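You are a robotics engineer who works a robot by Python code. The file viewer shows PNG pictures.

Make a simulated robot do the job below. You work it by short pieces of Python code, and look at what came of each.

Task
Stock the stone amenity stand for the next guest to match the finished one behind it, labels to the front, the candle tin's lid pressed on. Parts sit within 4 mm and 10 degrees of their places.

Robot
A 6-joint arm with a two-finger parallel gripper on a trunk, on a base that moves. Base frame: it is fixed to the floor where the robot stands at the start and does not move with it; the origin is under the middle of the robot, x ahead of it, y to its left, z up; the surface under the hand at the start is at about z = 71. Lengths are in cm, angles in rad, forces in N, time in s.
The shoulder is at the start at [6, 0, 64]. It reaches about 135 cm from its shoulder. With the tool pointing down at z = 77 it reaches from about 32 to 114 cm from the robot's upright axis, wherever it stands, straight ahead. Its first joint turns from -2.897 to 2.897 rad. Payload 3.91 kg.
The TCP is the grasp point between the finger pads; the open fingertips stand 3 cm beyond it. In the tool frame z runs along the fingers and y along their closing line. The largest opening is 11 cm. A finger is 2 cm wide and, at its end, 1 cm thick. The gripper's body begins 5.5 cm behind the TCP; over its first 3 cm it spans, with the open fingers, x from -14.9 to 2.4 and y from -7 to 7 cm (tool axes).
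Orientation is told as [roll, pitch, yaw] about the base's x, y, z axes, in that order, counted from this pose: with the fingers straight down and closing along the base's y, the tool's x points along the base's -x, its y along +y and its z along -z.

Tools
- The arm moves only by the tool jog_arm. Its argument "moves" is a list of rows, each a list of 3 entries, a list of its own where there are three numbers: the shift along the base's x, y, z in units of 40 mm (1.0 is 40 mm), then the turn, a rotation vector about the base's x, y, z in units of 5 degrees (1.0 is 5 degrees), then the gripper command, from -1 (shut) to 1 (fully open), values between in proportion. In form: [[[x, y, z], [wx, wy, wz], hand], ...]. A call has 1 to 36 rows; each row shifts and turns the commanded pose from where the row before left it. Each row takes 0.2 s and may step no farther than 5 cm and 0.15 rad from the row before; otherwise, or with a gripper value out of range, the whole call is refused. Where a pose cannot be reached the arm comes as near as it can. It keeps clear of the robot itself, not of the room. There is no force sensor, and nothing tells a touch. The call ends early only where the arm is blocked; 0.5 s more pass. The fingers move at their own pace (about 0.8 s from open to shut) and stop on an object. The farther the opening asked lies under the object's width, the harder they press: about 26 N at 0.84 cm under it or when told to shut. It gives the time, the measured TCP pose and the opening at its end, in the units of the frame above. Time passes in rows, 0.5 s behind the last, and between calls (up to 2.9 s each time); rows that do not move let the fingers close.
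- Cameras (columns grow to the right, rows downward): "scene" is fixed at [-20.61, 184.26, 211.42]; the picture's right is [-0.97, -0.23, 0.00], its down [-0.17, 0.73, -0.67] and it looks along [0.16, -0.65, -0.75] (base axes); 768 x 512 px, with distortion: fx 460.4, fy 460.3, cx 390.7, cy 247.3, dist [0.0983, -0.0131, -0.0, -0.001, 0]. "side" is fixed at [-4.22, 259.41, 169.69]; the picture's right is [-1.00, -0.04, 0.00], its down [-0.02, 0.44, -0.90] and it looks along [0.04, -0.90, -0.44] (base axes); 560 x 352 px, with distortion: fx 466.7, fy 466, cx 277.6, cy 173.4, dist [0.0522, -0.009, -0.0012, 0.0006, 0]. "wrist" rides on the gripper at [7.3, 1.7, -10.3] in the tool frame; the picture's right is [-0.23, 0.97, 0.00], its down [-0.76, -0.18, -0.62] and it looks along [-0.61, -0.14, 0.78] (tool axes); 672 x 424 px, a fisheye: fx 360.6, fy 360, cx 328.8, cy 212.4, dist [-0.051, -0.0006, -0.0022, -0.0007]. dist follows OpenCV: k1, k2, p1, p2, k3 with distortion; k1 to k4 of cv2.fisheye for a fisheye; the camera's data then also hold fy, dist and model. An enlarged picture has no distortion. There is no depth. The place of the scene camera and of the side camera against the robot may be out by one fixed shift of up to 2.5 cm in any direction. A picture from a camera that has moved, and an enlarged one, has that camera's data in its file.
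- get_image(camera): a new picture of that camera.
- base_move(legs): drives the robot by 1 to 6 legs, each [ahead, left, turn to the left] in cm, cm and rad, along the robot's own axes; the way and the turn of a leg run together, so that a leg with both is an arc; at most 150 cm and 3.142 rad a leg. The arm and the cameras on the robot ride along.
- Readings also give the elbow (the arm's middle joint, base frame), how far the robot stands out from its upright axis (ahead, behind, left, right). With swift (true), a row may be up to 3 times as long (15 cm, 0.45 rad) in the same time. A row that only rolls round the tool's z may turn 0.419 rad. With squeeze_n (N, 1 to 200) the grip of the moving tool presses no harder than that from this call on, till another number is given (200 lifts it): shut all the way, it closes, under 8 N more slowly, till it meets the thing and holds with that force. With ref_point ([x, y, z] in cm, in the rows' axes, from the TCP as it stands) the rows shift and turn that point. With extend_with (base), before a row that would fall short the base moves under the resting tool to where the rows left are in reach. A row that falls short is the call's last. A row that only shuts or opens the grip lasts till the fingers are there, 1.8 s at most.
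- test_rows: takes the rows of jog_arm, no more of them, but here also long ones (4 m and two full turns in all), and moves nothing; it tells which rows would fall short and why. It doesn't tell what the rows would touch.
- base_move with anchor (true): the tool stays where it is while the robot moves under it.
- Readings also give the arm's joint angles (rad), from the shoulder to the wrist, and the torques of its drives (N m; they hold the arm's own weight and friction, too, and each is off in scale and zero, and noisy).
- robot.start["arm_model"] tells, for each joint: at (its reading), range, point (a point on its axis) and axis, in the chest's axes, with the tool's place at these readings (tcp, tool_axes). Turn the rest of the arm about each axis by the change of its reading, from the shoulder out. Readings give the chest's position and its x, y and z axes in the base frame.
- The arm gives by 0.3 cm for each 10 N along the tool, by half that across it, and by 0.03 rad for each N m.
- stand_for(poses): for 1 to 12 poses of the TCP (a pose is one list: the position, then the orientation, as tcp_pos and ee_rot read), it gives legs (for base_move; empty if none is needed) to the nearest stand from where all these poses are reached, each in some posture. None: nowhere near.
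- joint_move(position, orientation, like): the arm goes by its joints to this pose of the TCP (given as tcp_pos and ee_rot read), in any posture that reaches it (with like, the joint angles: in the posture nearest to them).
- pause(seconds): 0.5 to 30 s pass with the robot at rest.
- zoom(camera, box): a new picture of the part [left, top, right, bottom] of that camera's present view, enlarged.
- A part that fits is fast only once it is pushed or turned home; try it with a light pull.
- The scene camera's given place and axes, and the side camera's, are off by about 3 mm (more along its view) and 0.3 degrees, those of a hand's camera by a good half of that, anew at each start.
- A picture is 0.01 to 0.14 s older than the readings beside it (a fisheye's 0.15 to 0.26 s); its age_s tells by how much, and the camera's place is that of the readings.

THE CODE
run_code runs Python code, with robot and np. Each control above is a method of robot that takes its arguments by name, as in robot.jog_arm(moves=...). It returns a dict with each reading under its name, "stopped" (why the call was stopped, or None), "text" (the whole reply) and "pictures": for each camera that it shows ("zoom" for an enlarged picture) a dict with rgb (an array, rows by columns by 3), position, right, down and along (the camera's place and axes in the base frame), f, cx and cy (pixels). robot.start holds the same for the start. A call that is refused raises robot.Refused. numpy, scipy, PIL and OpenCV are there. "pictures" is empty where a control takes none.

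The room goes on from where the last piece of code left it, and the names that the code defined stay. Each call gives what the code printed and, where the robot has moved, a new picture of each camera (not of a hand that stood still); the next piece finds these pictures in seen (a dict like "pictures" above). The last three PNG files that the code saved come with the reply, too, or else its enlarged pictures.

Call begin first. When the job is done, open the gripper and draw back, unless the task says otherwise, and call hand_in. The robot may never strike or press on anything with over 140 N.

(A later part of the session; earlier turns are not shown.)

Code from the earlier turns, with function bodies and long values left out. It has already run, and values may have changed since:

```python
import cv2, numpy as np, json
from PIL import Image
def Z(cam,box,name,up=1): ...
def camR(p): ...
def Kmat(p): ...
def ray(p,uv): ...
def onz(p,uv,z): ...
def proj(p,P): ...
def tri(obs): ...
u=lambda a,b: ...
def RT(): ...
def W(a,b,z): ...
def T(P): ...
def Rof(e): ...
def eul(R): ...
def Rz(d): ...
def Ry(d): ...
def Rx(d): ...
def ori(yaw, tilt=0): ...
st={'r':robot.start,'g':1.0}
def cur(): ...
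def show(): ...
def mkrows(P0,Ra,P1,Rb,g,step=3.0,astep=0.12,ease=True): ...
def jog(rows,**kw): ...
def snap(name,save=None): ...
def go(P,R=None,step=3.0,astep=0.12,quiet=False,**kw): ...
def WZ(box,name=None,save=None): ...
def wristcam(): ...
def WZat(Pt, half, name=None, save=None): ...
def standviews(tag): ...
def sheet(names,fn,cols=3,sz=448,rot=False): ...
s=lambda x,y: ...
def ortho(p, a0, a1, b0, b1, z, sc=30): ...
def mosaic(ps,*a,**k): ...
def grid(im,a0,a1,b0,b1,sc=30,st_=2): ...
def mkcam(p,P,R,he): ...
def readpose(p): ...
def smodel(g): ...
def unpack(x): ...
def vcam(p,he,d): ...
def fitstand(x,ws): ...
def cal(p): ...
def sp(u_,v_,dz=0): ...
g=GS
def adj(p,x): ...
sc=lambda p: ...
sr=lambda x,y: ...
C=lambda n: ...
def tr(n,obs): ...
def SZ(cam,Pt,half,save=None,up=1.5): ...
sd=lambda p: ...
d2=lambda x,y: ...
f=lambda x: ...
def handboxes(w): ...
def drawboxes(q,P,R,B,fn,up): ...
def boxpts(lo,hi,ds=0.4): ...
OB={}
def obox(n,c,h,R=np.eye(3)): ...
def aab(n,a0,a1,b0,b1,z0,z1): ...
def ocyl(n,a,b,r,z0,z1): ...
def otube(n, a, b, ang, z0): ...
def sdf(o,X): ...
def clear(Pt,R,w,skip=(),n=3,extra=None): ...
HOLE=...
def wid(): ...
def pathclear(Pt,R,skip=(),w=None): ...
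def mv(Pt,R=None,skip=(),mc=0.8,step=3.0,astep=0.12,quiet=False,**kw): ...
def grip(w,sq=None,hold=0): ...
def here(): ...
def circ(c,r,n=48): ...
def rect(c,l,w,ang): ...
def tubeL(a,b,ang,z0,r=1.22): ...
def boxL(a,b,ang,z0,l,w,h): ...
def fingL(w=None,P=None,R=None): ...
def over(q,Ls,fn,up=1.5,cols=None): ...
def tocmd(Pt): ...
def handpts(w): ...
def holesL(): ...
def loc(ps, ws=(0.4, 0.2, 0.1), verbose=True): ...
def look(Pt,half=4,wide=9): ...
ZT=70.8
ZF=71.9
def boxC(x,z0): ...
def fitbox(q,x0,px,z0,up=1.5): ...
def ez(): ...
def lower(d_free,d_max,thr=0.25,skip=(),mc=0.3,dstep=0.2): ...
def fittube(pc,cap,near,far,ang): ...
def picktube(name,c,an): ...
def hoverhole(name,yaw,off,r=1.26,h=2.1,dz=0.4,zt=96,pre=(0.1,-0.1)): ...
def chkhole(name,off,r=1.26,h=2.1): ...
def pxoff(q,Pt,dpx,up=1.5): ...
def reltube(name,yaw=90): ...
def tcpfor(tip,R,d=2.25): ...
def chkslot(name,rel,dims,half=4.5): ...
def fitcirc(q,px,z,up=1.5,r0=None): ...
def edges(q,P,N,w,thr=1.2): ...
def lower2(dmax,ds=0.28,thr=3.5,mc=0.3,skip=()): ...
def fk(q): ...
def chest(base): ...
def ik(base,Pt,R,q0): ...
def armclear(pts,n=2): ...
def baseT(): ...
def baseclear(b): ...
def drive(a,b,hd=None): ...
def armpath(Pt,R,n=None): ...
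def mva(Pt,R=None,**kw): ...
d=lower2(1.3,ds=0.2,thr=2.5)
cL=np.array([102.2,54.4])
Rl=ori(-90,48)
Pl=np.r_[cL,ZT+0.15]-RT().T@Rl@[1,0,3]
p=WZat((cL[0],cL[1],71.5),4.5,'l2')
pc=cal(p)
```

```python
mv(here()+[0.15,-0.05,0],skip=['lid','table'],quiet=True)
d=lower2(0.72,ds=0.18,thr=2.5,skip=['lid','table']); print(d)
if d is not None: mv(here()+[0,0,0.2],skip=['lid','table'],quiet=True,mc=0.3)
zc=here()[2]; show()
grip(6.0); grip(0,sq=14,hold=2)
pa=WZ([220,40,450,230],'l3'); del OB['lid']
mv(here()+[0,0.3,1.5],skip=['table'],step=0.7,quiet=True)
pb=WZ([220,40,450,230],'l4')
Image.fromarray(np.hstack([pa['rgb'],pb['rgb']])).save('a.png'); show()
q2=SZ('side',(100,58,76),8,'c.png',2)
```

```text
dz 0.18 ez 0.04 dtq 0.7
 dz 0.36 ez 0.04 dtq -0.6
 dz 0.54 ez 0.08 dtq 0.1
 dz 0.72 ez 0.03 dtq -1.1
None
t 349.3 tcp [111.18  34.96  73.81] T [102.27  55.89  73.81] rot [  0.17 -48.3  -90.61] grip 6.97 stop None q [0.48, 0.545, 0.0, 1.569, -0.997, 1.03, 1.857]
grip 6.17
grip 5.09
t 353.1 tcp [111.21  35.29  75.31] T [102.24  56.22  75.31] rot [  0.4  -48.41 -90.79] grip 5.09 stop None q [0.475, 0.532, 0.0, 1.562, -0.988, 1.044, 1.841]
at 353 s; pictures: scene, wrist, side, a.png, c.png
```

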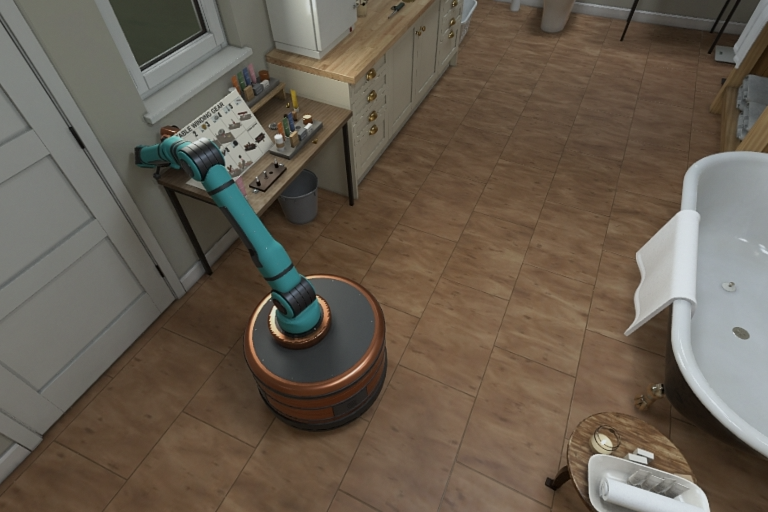

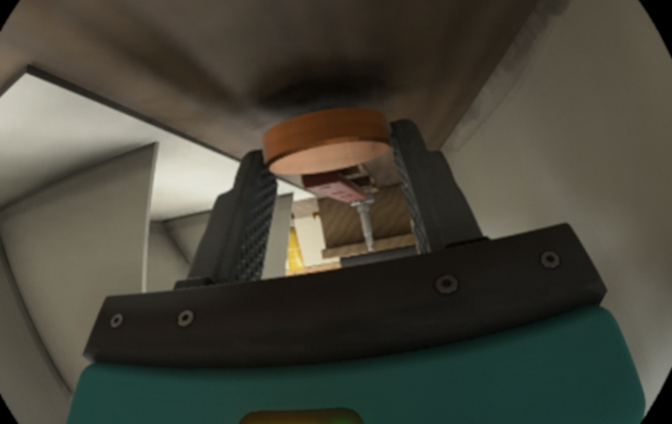

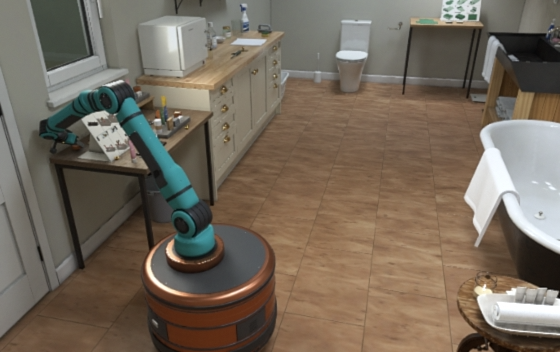

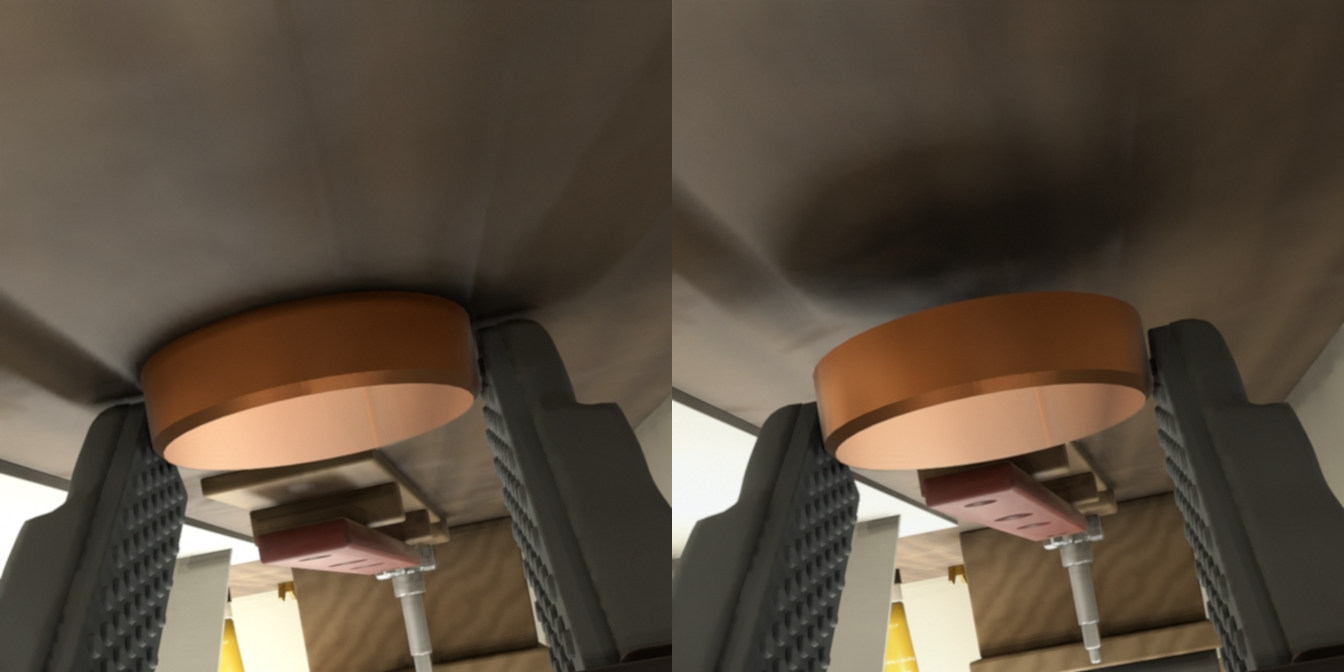

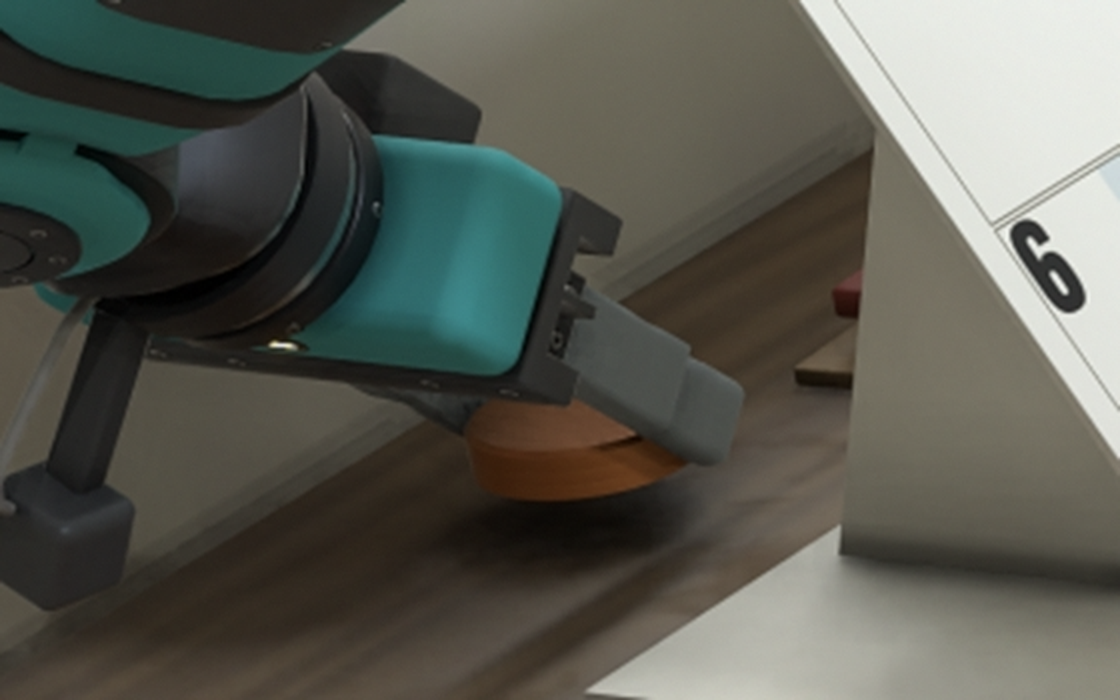

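```python
mva([102.1,62,77],step=1.5,quiet=True)
mva([101,74,82],step=2,quiet=True)
mva([85,78,95],step=2.5,quiet=True)
mva([68,74,108],step=2.5,quiet=True)
mva([72,84,110],ori(-35,48),step=2.5,astep=0.08,quiet=True)
mva([72,88,110],ori(20,48),step=2.5,astep=0.06)
pb=WZ([220,40,450,230],'l5','a.png')
print('housing/hand clearance along the drive',min(clear(here()+np.array([-13,-66,0])*s_,st['cR'],5.1,[],1)[0] for s_ in np.linspace(0,1,20)))
```

```text
arm (3.7, 'wall') min q6 1.04
arm (4.0, 'wall') min q6 1.09
arm (5.1, 'wall') min q6 1.23
arm (21.1, 'wall') min q6 1.34
arm (33.9, 'table') min q6 0.87
arm (33.9, 'table') min q6 0.71
clear (26.7, 'sign')
t 369.0 tcp [ 87.62  72.2  110.04] T [ 71.93  87.84 110.04] rot [  0.92 -48.3   18.71] grip 5.09 stop None q [0.508, -0.367, 0.0, 1.972, 0.614, 0.906, -0.864]
   err [-0.1  -0.14  0.04] [ 0.65 -0.21 -0.61]
housing/hand clearance along the drive (19.1, 'gusset')
at 369 s; pictures: scene, wrist, side, a.png
```

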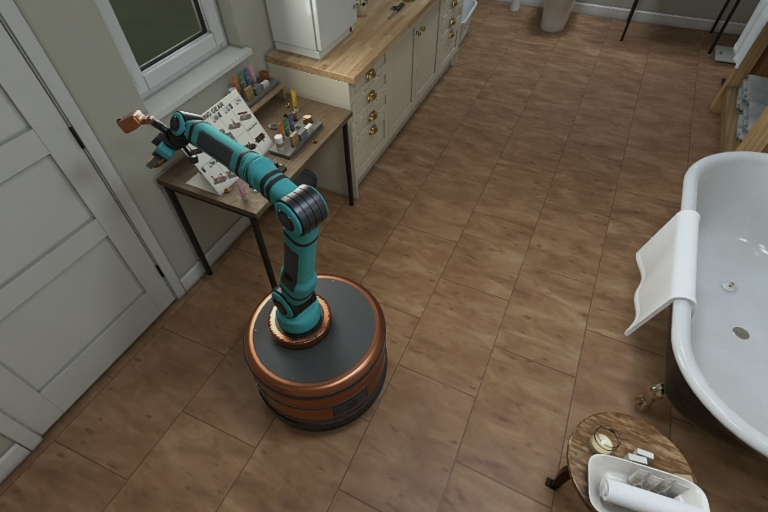

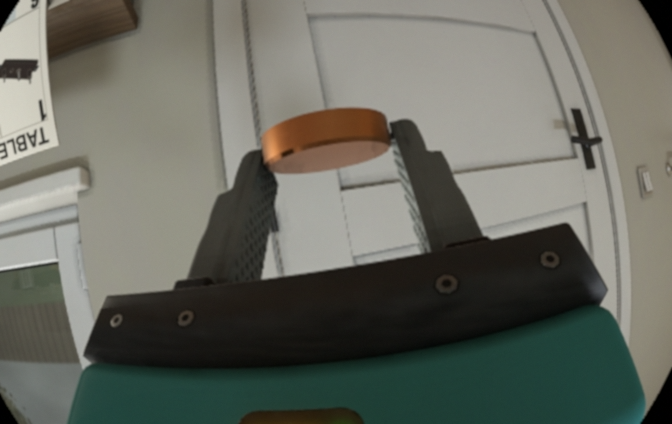

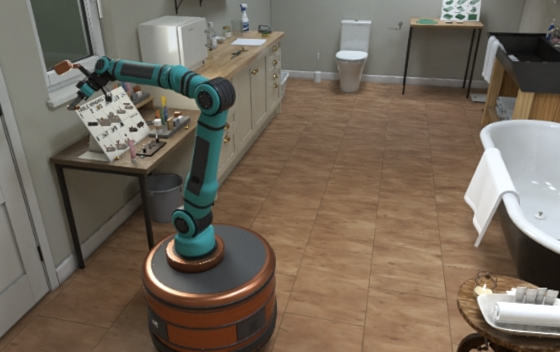

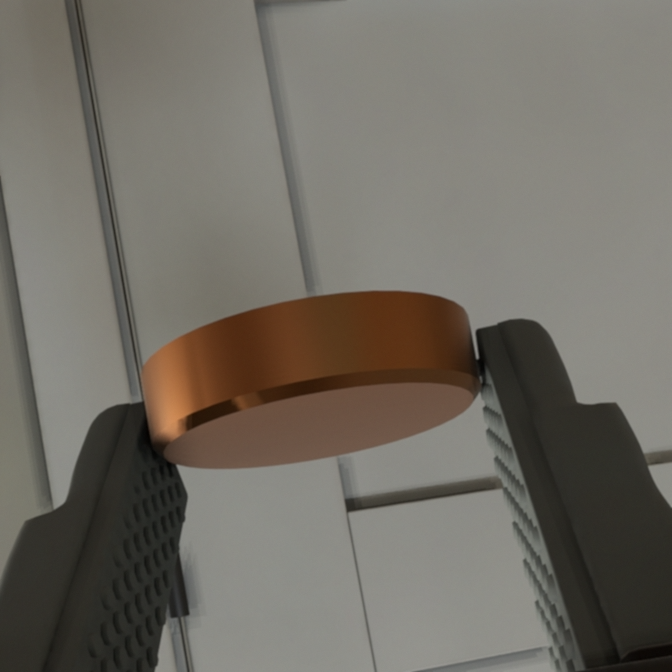

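```python
relL=ori(-90,48).T@(RT()@np.array([-0.05,-1.5,-2.95])); print(relL)
drive(3,26)
H=HOLE['tin']; ZN=ZF+5.15; Rp=ori(20,48)
tp=np.array([H[0],H[1],ZN+0.9])-T(Rp@relL); print(tp,clear(tp-[0,0,1.8],Rp,6.2,['tin'],5))
mva([tp[0]-1,tp[1],98],Rp,step=2.5,quiet=True)
mva(tp+[0,0,4],step=2,quiet=True)
mva(tp,step=1.0,skip=['tin'])
def lidL(c,zb,r=2.57): return [circ((c[0],c[1],zb),r),circ((c[0],c[1],zb+1.0),r)]
def tinL(c): return [circ((c[0],c[1],ZN),2.24),circ((c[0],c[1],ZF+4.3),2.38)]
p=WZat((H[0],H[1],77),4,'l6'); pc=cal(p); Pm,Rm=readpose(p); Lc=T(Pm+Rm@relL); print(Lc)
over(pc,lidL(Lc,Lc[2])+tinL(H)+holesL(),'a.png')
q=SZ('scene',(H[0],H[1],77),4); over(q,lidL(Lc,Lc[2])+tinL(H),'b.png')
q2=SZ('side',(H[0],H[1],77),4); over(q2,lidL(Lc,Lc[2])+tinL(H),'c.png',2)
```

```text
[ 1.19 -0.05  3.09]
t 372.6 tcp [ 62.39   9.35 110.01] T [ 59.39  21.29 110.01] rot [  0.57 -48.36  19.51] grip 5.09 stop None q [0.508, -0.367, 0.0, 1.97, 0.609, 0.904, -0.866]
(np.float64(2.460417836870951), np.float64(26.135646999223248), np.float64(11.887549354156988)) None
[67.98  0.57 80.9 ] [(1.5, 'face'), (3.0, 'stand'), (5.1, 'blue'), (5.6, 'table'), (6.0, 'crank')]
arm (27.2, 'counter') min q6 0.9
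arm (19.2, 'counter') min q6 0.78
arm (17.2, 'tin') min q6 0.75
clear (3.0, 'face')
t 379.4 tcp [ 66.95 -12.48  80.93] T [68.1   0.76 80.93] rot [  0.52 -48.36  19.51] grip 5.09 stop None q [0.829, 0.052, 0.0, 2.142, 1.129, 0.749, -1.759]
   err [0.16 0.17 0.03] [ 0.39 -0.3  -0.11]
[69.54  1.24 77.99]
at 379 s; pictures: scene, wrist, side, a.png, b.png, c.png
```

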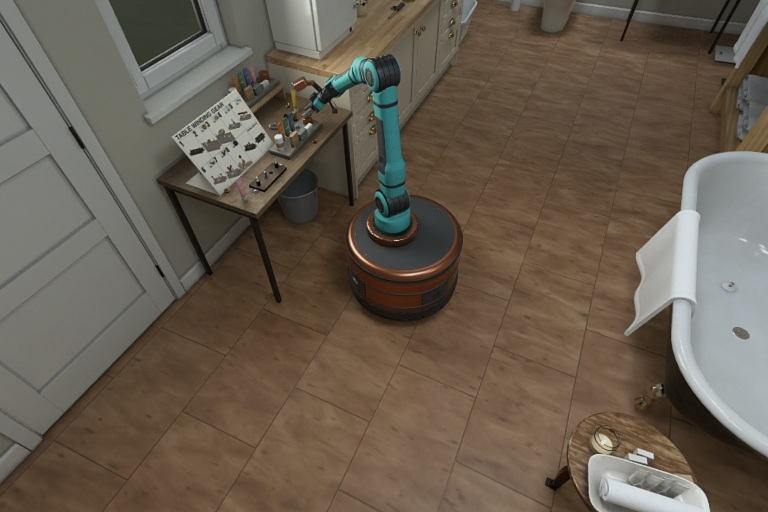

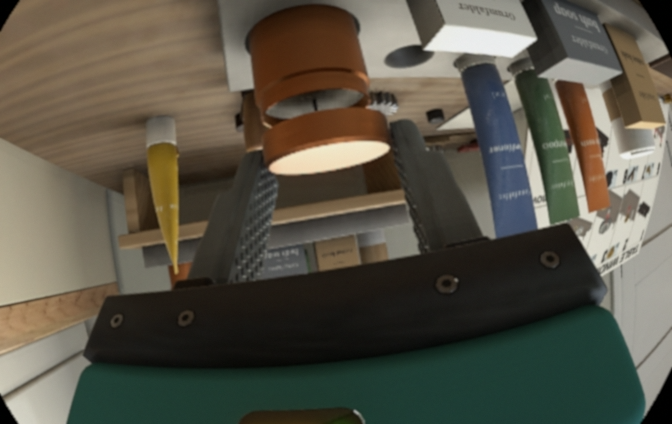

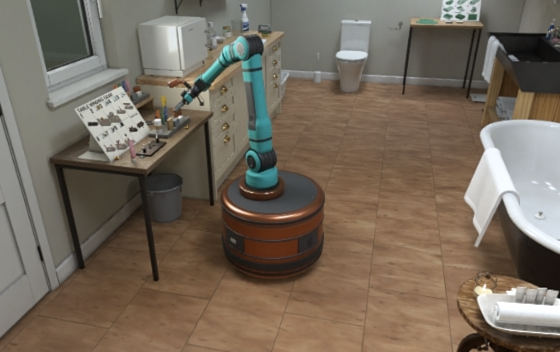

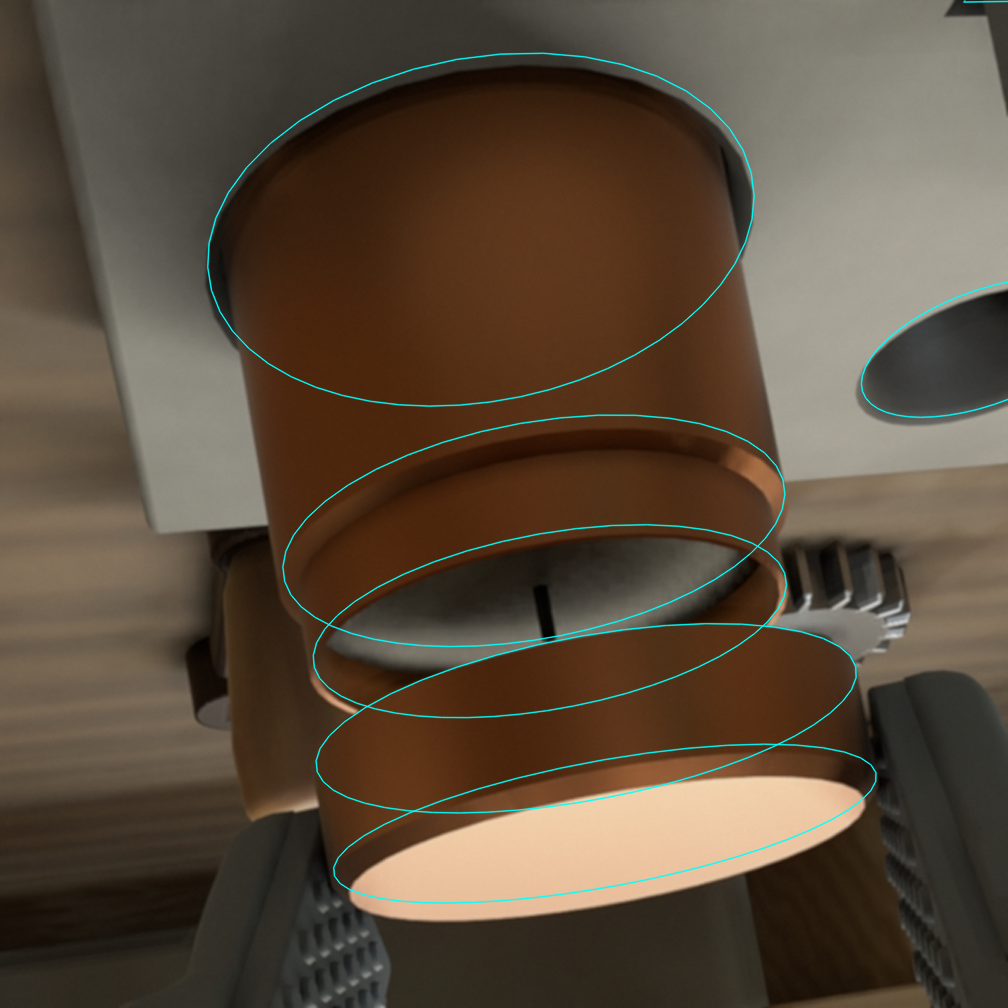

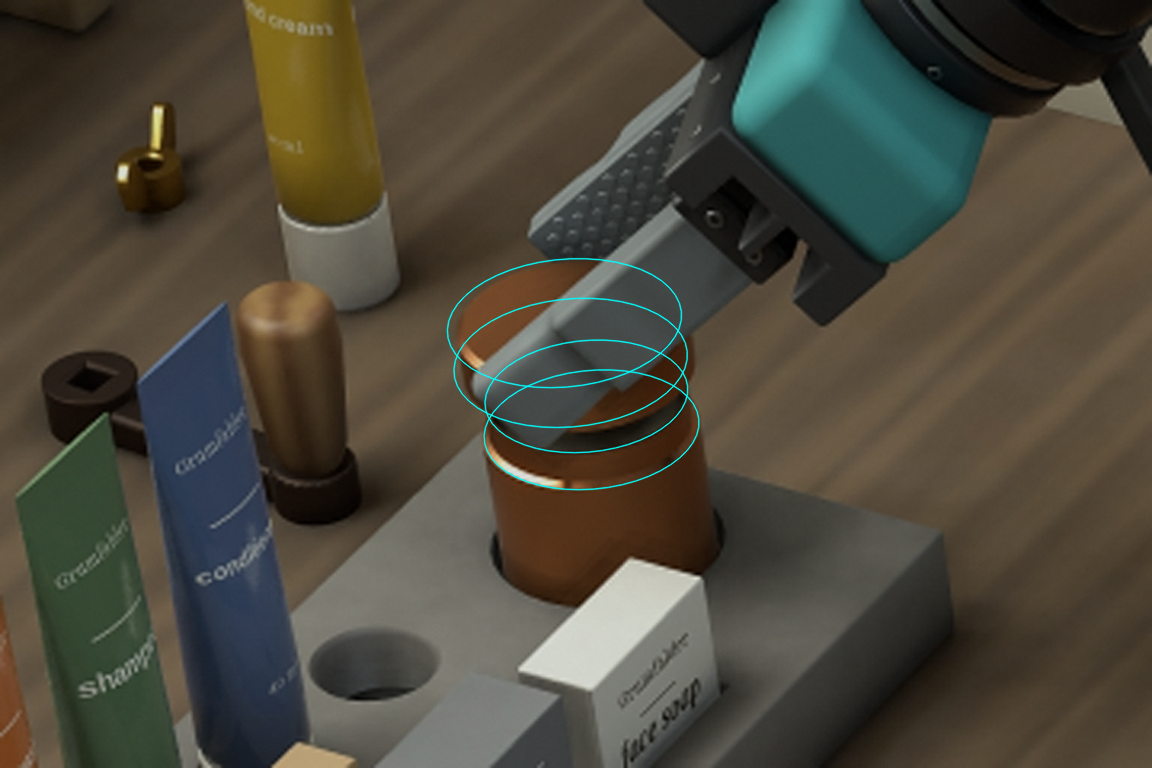

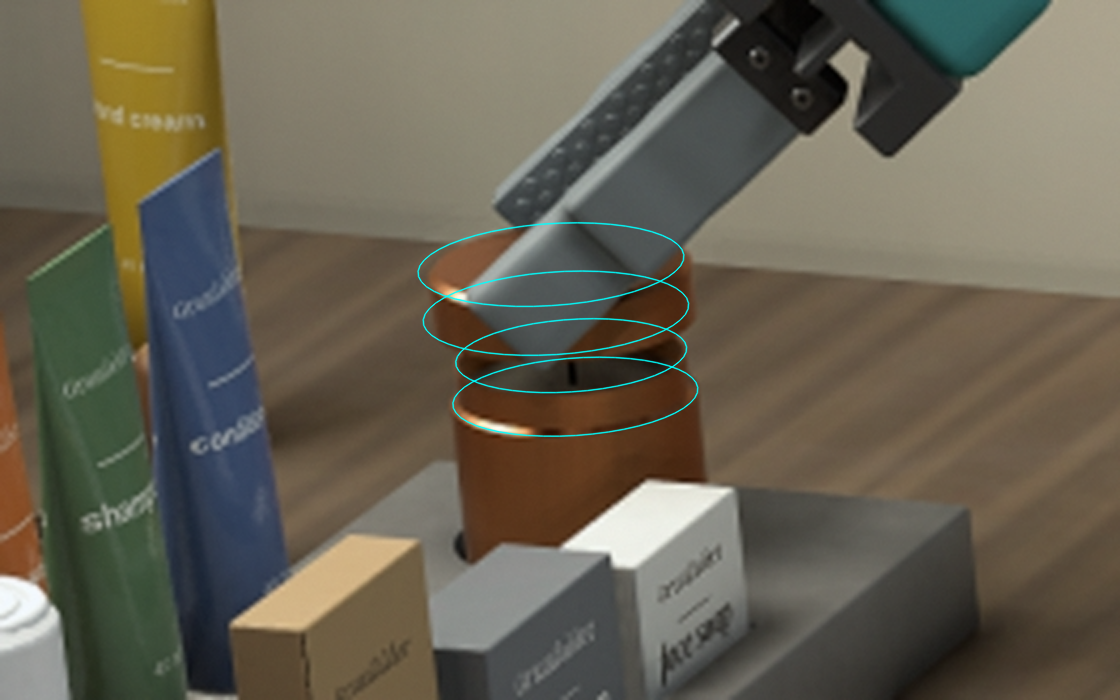

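```python
mv(here()+[-0.02,-0.21,-0.6],skip=['tin'],step=1)
def chklid(zb):
    p=WZat((H[0],H[1],77),3.6); pc=cal(p); Pm,Rm=readpose(p); Lc=T(Pm+Rm@relL); print(Lc)
    over(pc,lidL(H,Lc[2])[:1]+tinL(H)[1:],'a.png')
    q=SZ('scene',(H[0],H[1],77),4); q2=SZ('side',(H[0],H[1],77),4)
    def crop(q,k):
        uv=proj(q,W(H[0],H[1],77))[0]; sc_=q['f']/np.linalg.norm(q['position']-W(*H)); h=int(4*sc_); x0,y0=int(uv[0])-h,int(uv[1])-h
        c=dict(q); c['rgb']=np.clip(q['rgb'][y0:y0+2*h,x0:x0+2*h]*1.6,0,255).astype(np.uint8); c['cx']=q['cx']-x0; c['cy']=q['cy']-y0
        over(c,lidL(H,zb)[:1]+tinL(H)[1:],k,960/(2*h))
    crop(q,'b.png'); crop(q2,'c.png'); return pc
pc=chklid(77.3)
```

```text
clear (2.6, 'face')
t 380.0 tcp [ 66.85 -12.68  80.25] T [68.04  0.55 80.25] rot [  0.57 -48.36  19.51] grip 5.09 stop None q [0.831, 0.059, 0.0, 2.145, 1.14, 0.747, -1.775]
   err [ 0.12  0.17 -0.05] [ 0.43 -0.3  -0.07]
[69.47  1.03 77.31]
at 380 s; pictures: scene, wrist, side, a.png, b.png, c.png
```

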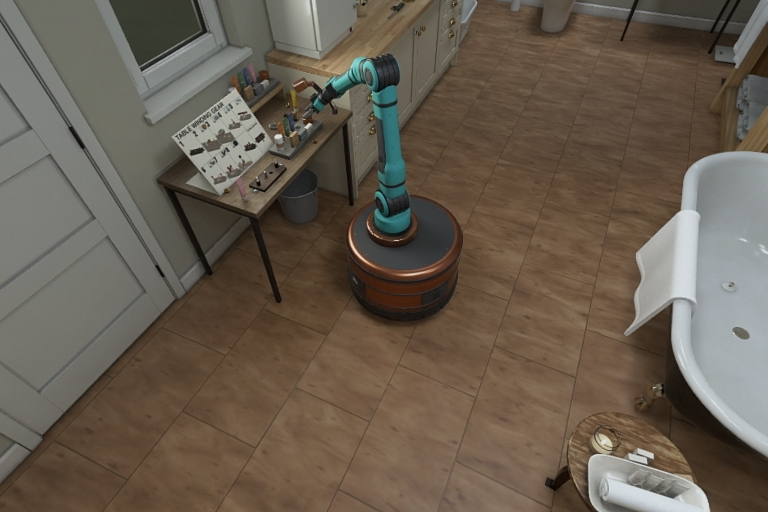

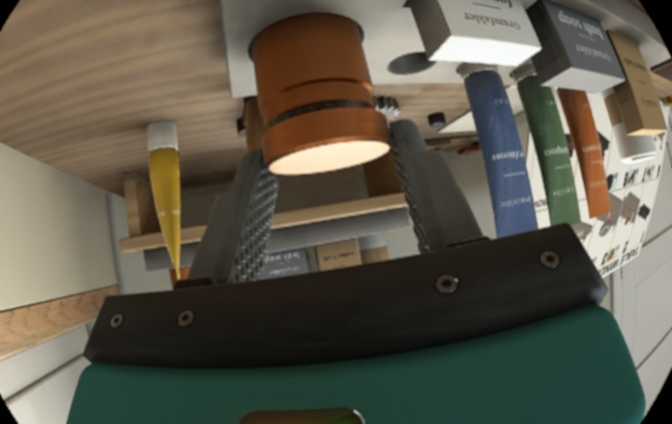

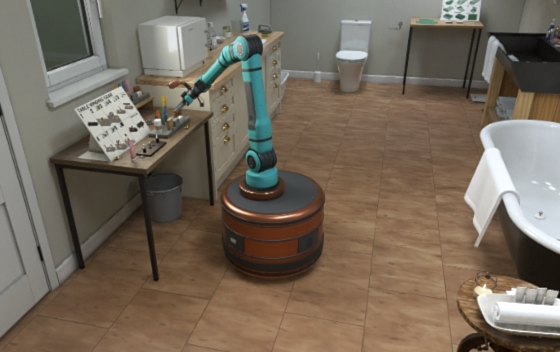

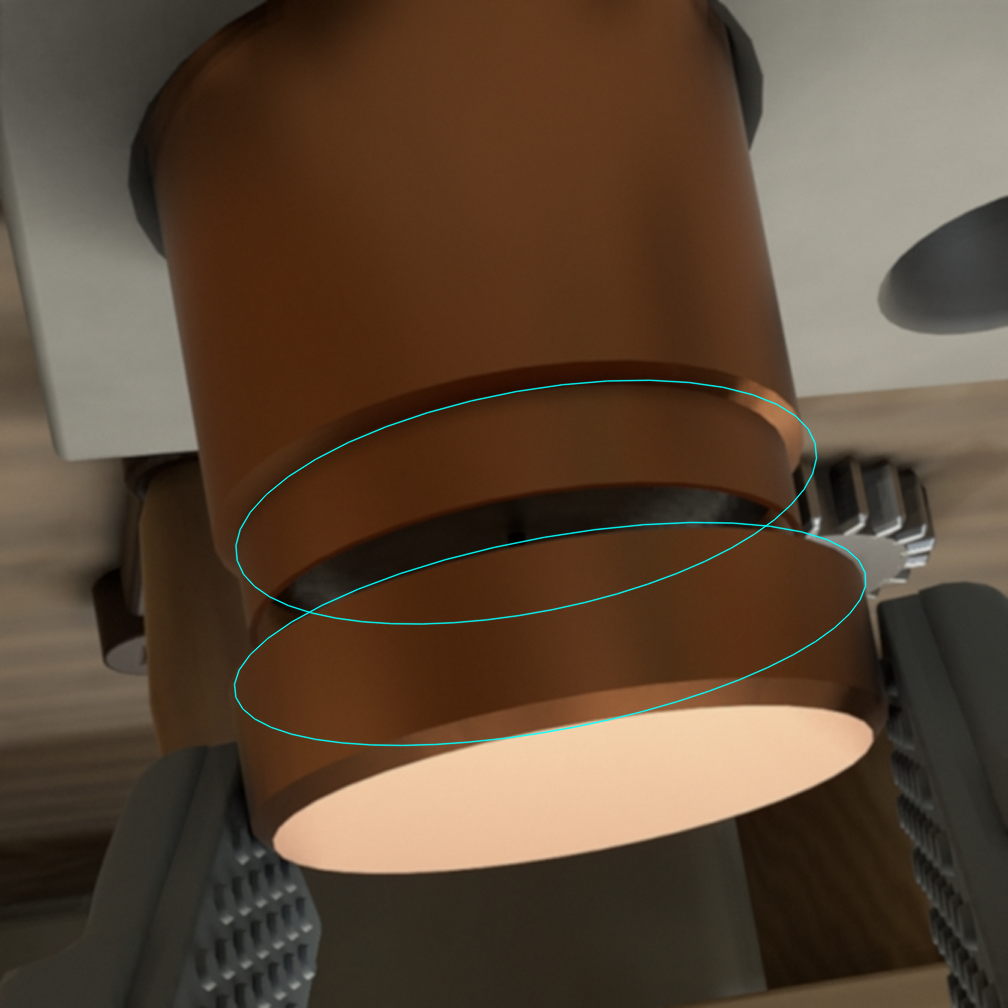

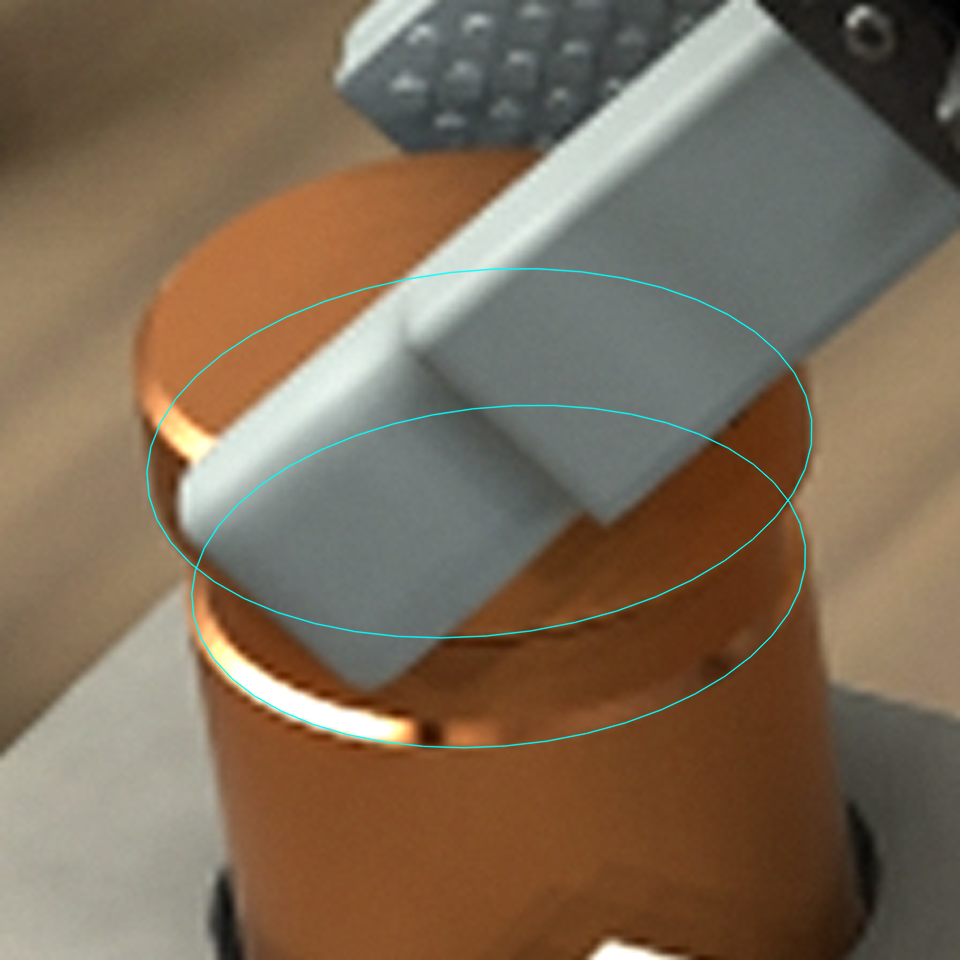

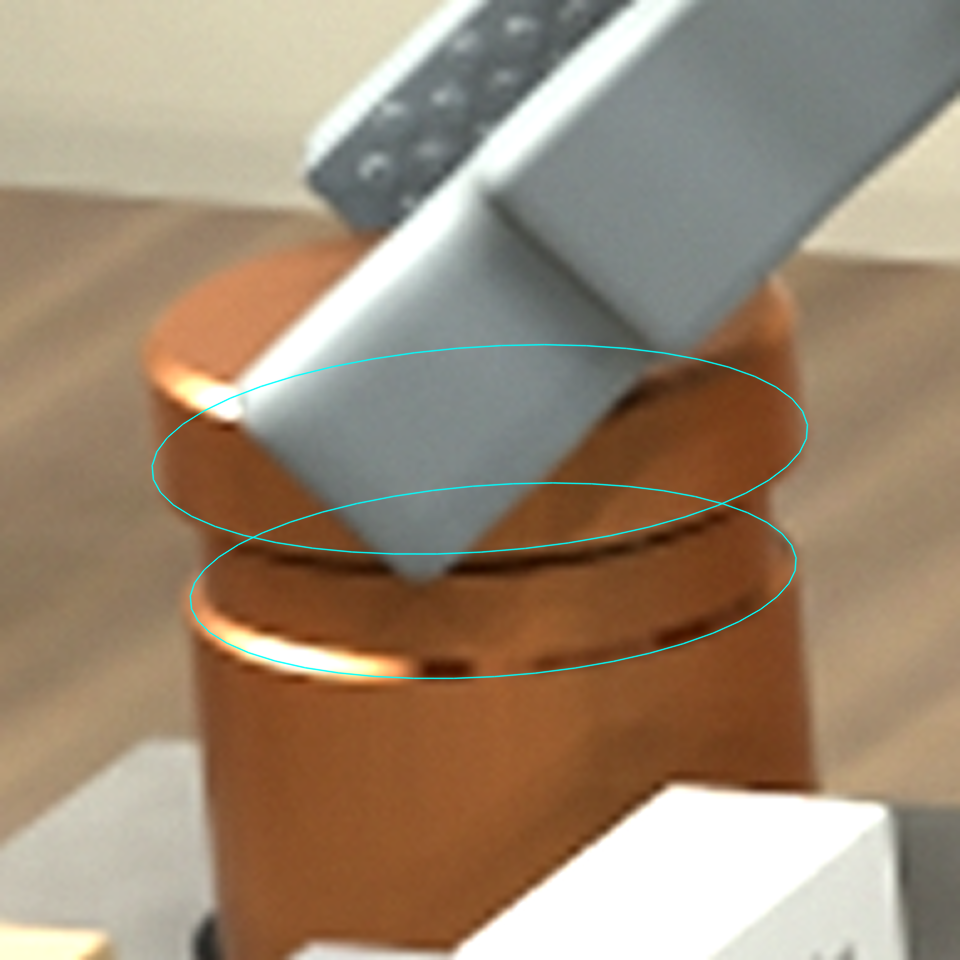

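```python
mv(here()+[0.03,-0.085,0],skip=['tin'],quiet=True)
d=lower2(1.5,ds=0.15,thr=3.0,skip=['tin']); print(d); show()
pc=chklid(76.5)
```

```text
dz 0.15 ez 0.04 dtq 0.0
 dz 0.30 ez -0.01 dtq 0.4
 dz 0.45 ez 0.01 dtq 2.3
 dz 0.60 ez -0.04 dtq 0.1
 dz 0.75 ez 0.02 dtq 0.5
 dz 0.90 ez 0.04 dtq 0.0
 dz 1.05 ez 0.14 dtq 0.5
 dz 1.20 ez 0.21 dtq 1.7
 dz 1.35 ez 0.35 dtq 5.5
1.3500000000000512
t 385.6 tcp [ 66.8  -12.75  79.3 ] T [68.    0.47 79.3 ] rot [  0.74 -48.47  19.39] grip 5.07 stop None q [0.834, 0.072, 0.0, 2.155, 1.166, 0.742, -1.808]
[69.45  0.96 76.36]
at 386 s; pictures: scene, wrist, side, a.png, b.png, c.png
```

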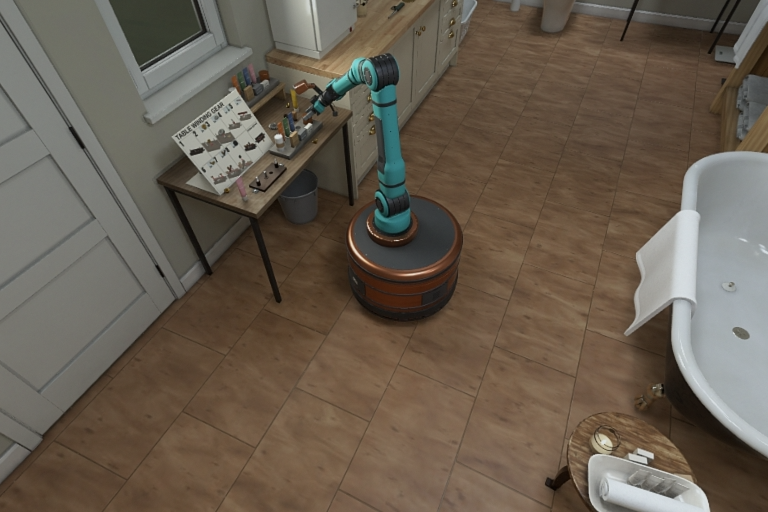

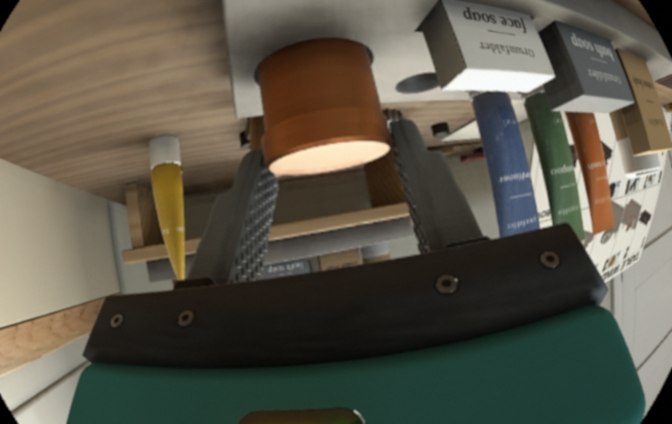

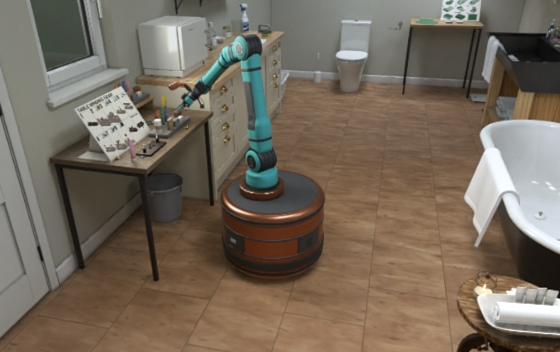

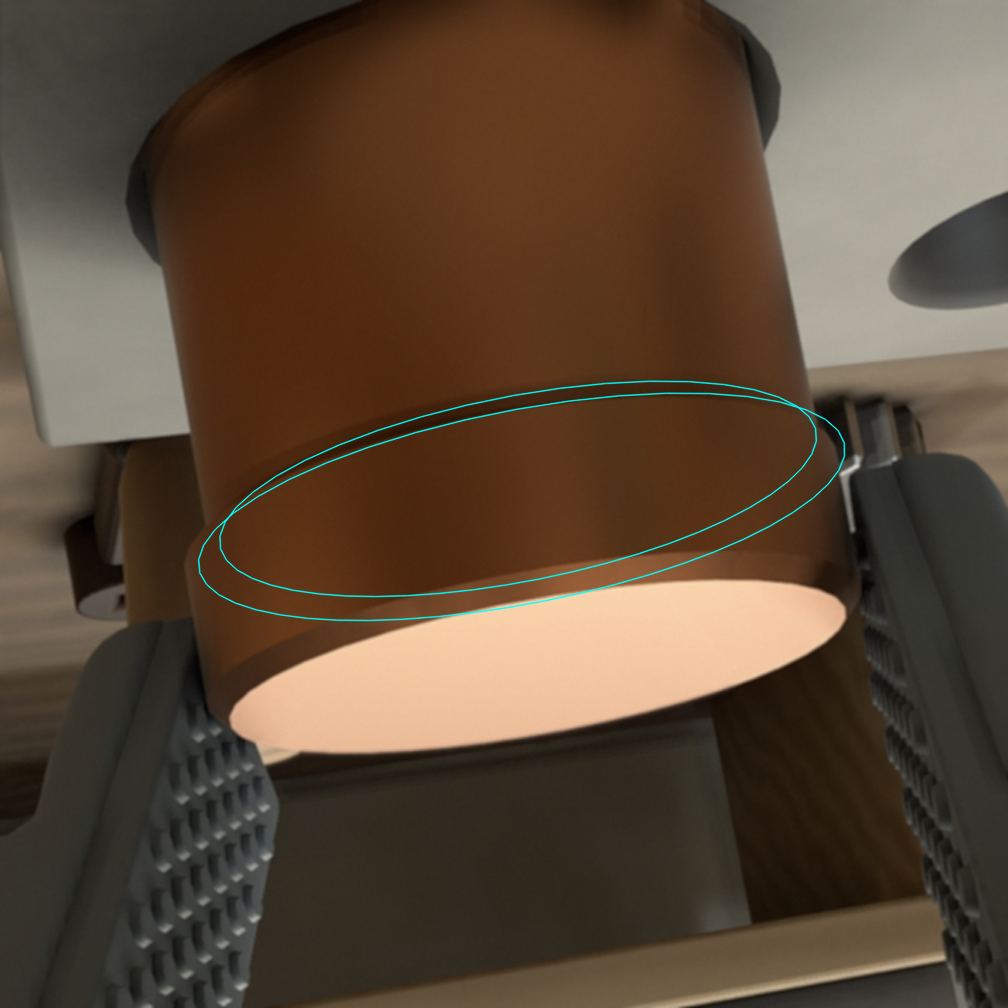

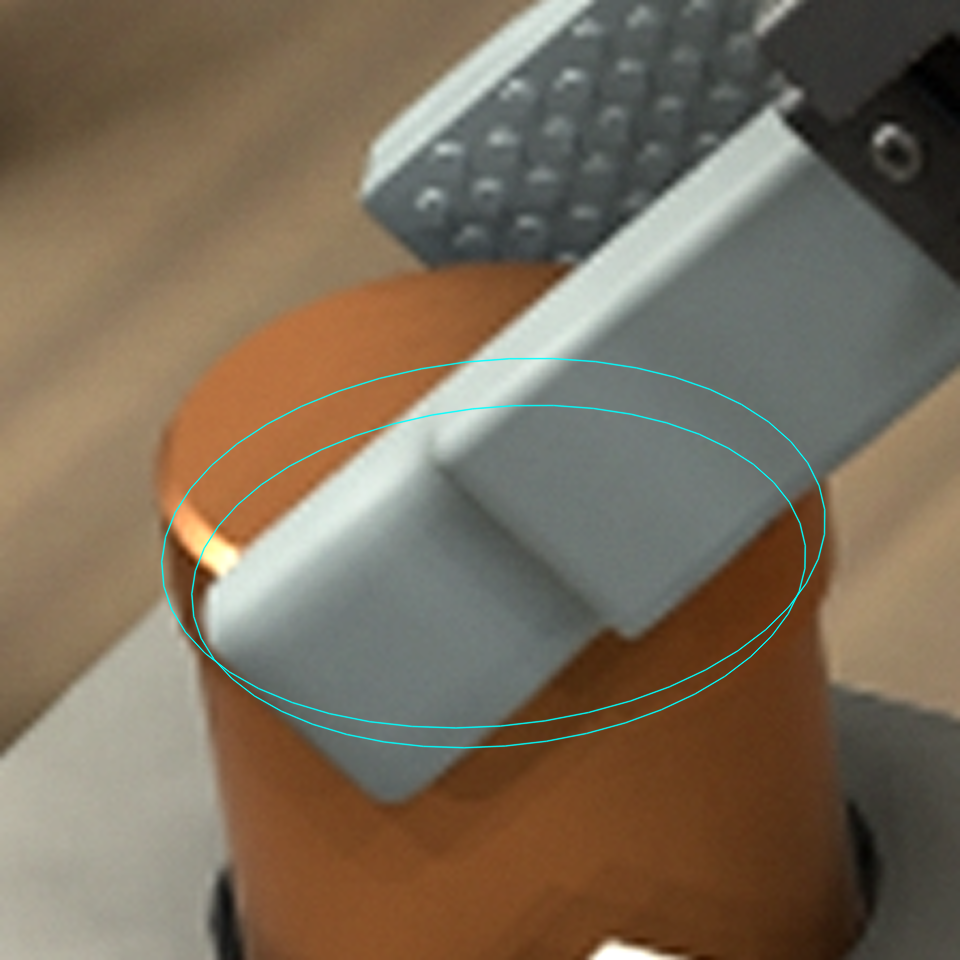

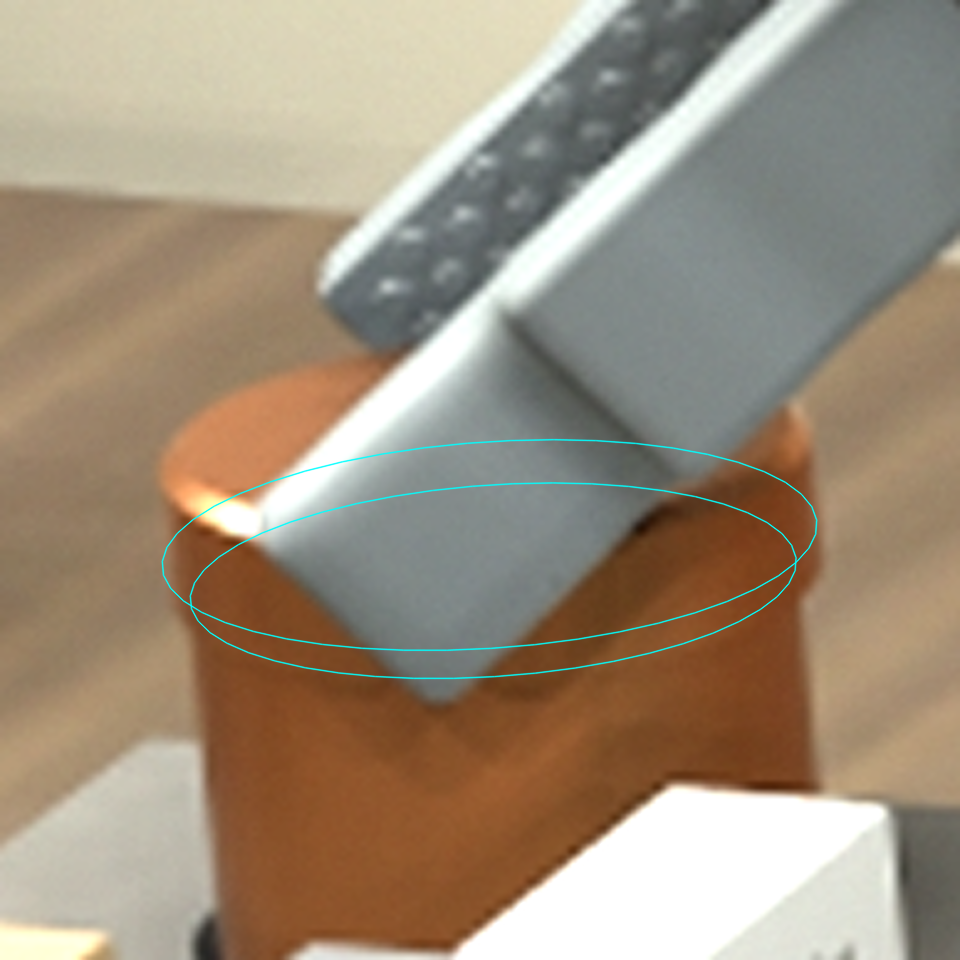

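```python
mv(here()+[0,0,0.25],skip=['tin'],quiet=True)
grip(5.6); grip(6.4)
ocyl('tin',H[0],H[1],2.57,ZF,77.5)
mva(here()+[-1,-0.4,3],skip=['tin'],step=1.2,quiet=True)
mva([64,-2,92],step=2.5,quiet=True)
qa=SZ('scene',(H[0],H[1],76),4); qa2=SZ('side',(H[0],H[1],76),4)
mva([66,-2,94],ori(0,0),quiet=True)
grip(0,sq=30)
mva([H[0],H[1],88],ori(-90,0),quiet=True)
print(clear([H[0],H[1],78.5],ori(-90,0),0.1,['tin'],4))
mv([H[0],H[1],81.6],step=2)
p=WZat((H[0],H[1],77),4); pc=cal(p)
over(pc,[circ((H[0],H[1],77.45),2.42),circ((H[0],H[1],76.3),2.57)]+fingL(0.0,*readpose(p)),'a.png')
over(qa,[circ((H[0],H[1],77.45),2.42),circ((H[0],H[1],76.3),2.57),circ(H,g['nr'])],'b.png')
q=SZ('scene',(H[0],H[1],77),4,'c.png')
```

```text
grip 5.64
grip 6.43
arm (15.5, 'tin') min q6 0.74
arm (17.6, 'counter') min q6 0.77
arm (21.6, 'counter') min q6 0.91
grip 0.01
arm (20.6, 'blue') min q6 1.24
[(2.2, 'stand'), (3.5, 'face'), (3.8, 'blue'), (4.8, 'table')]
clear (1.1, 'tin')
t 398.7 tcp [ 68.44 -12.28  81.72] T [69.52  1.25 81.72] rot [  0.    -0.11 -89.93] grip 0.01 stop None q [0.618, 0.164, 0.0, 1.85, 0.0, 1.122, 1.164]
   err [0.16 0.19 0.12] [-0.11  0.02  0.07]
at 399 s; pictures: scene, wrist, side, a.png, b.png, c.png
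```

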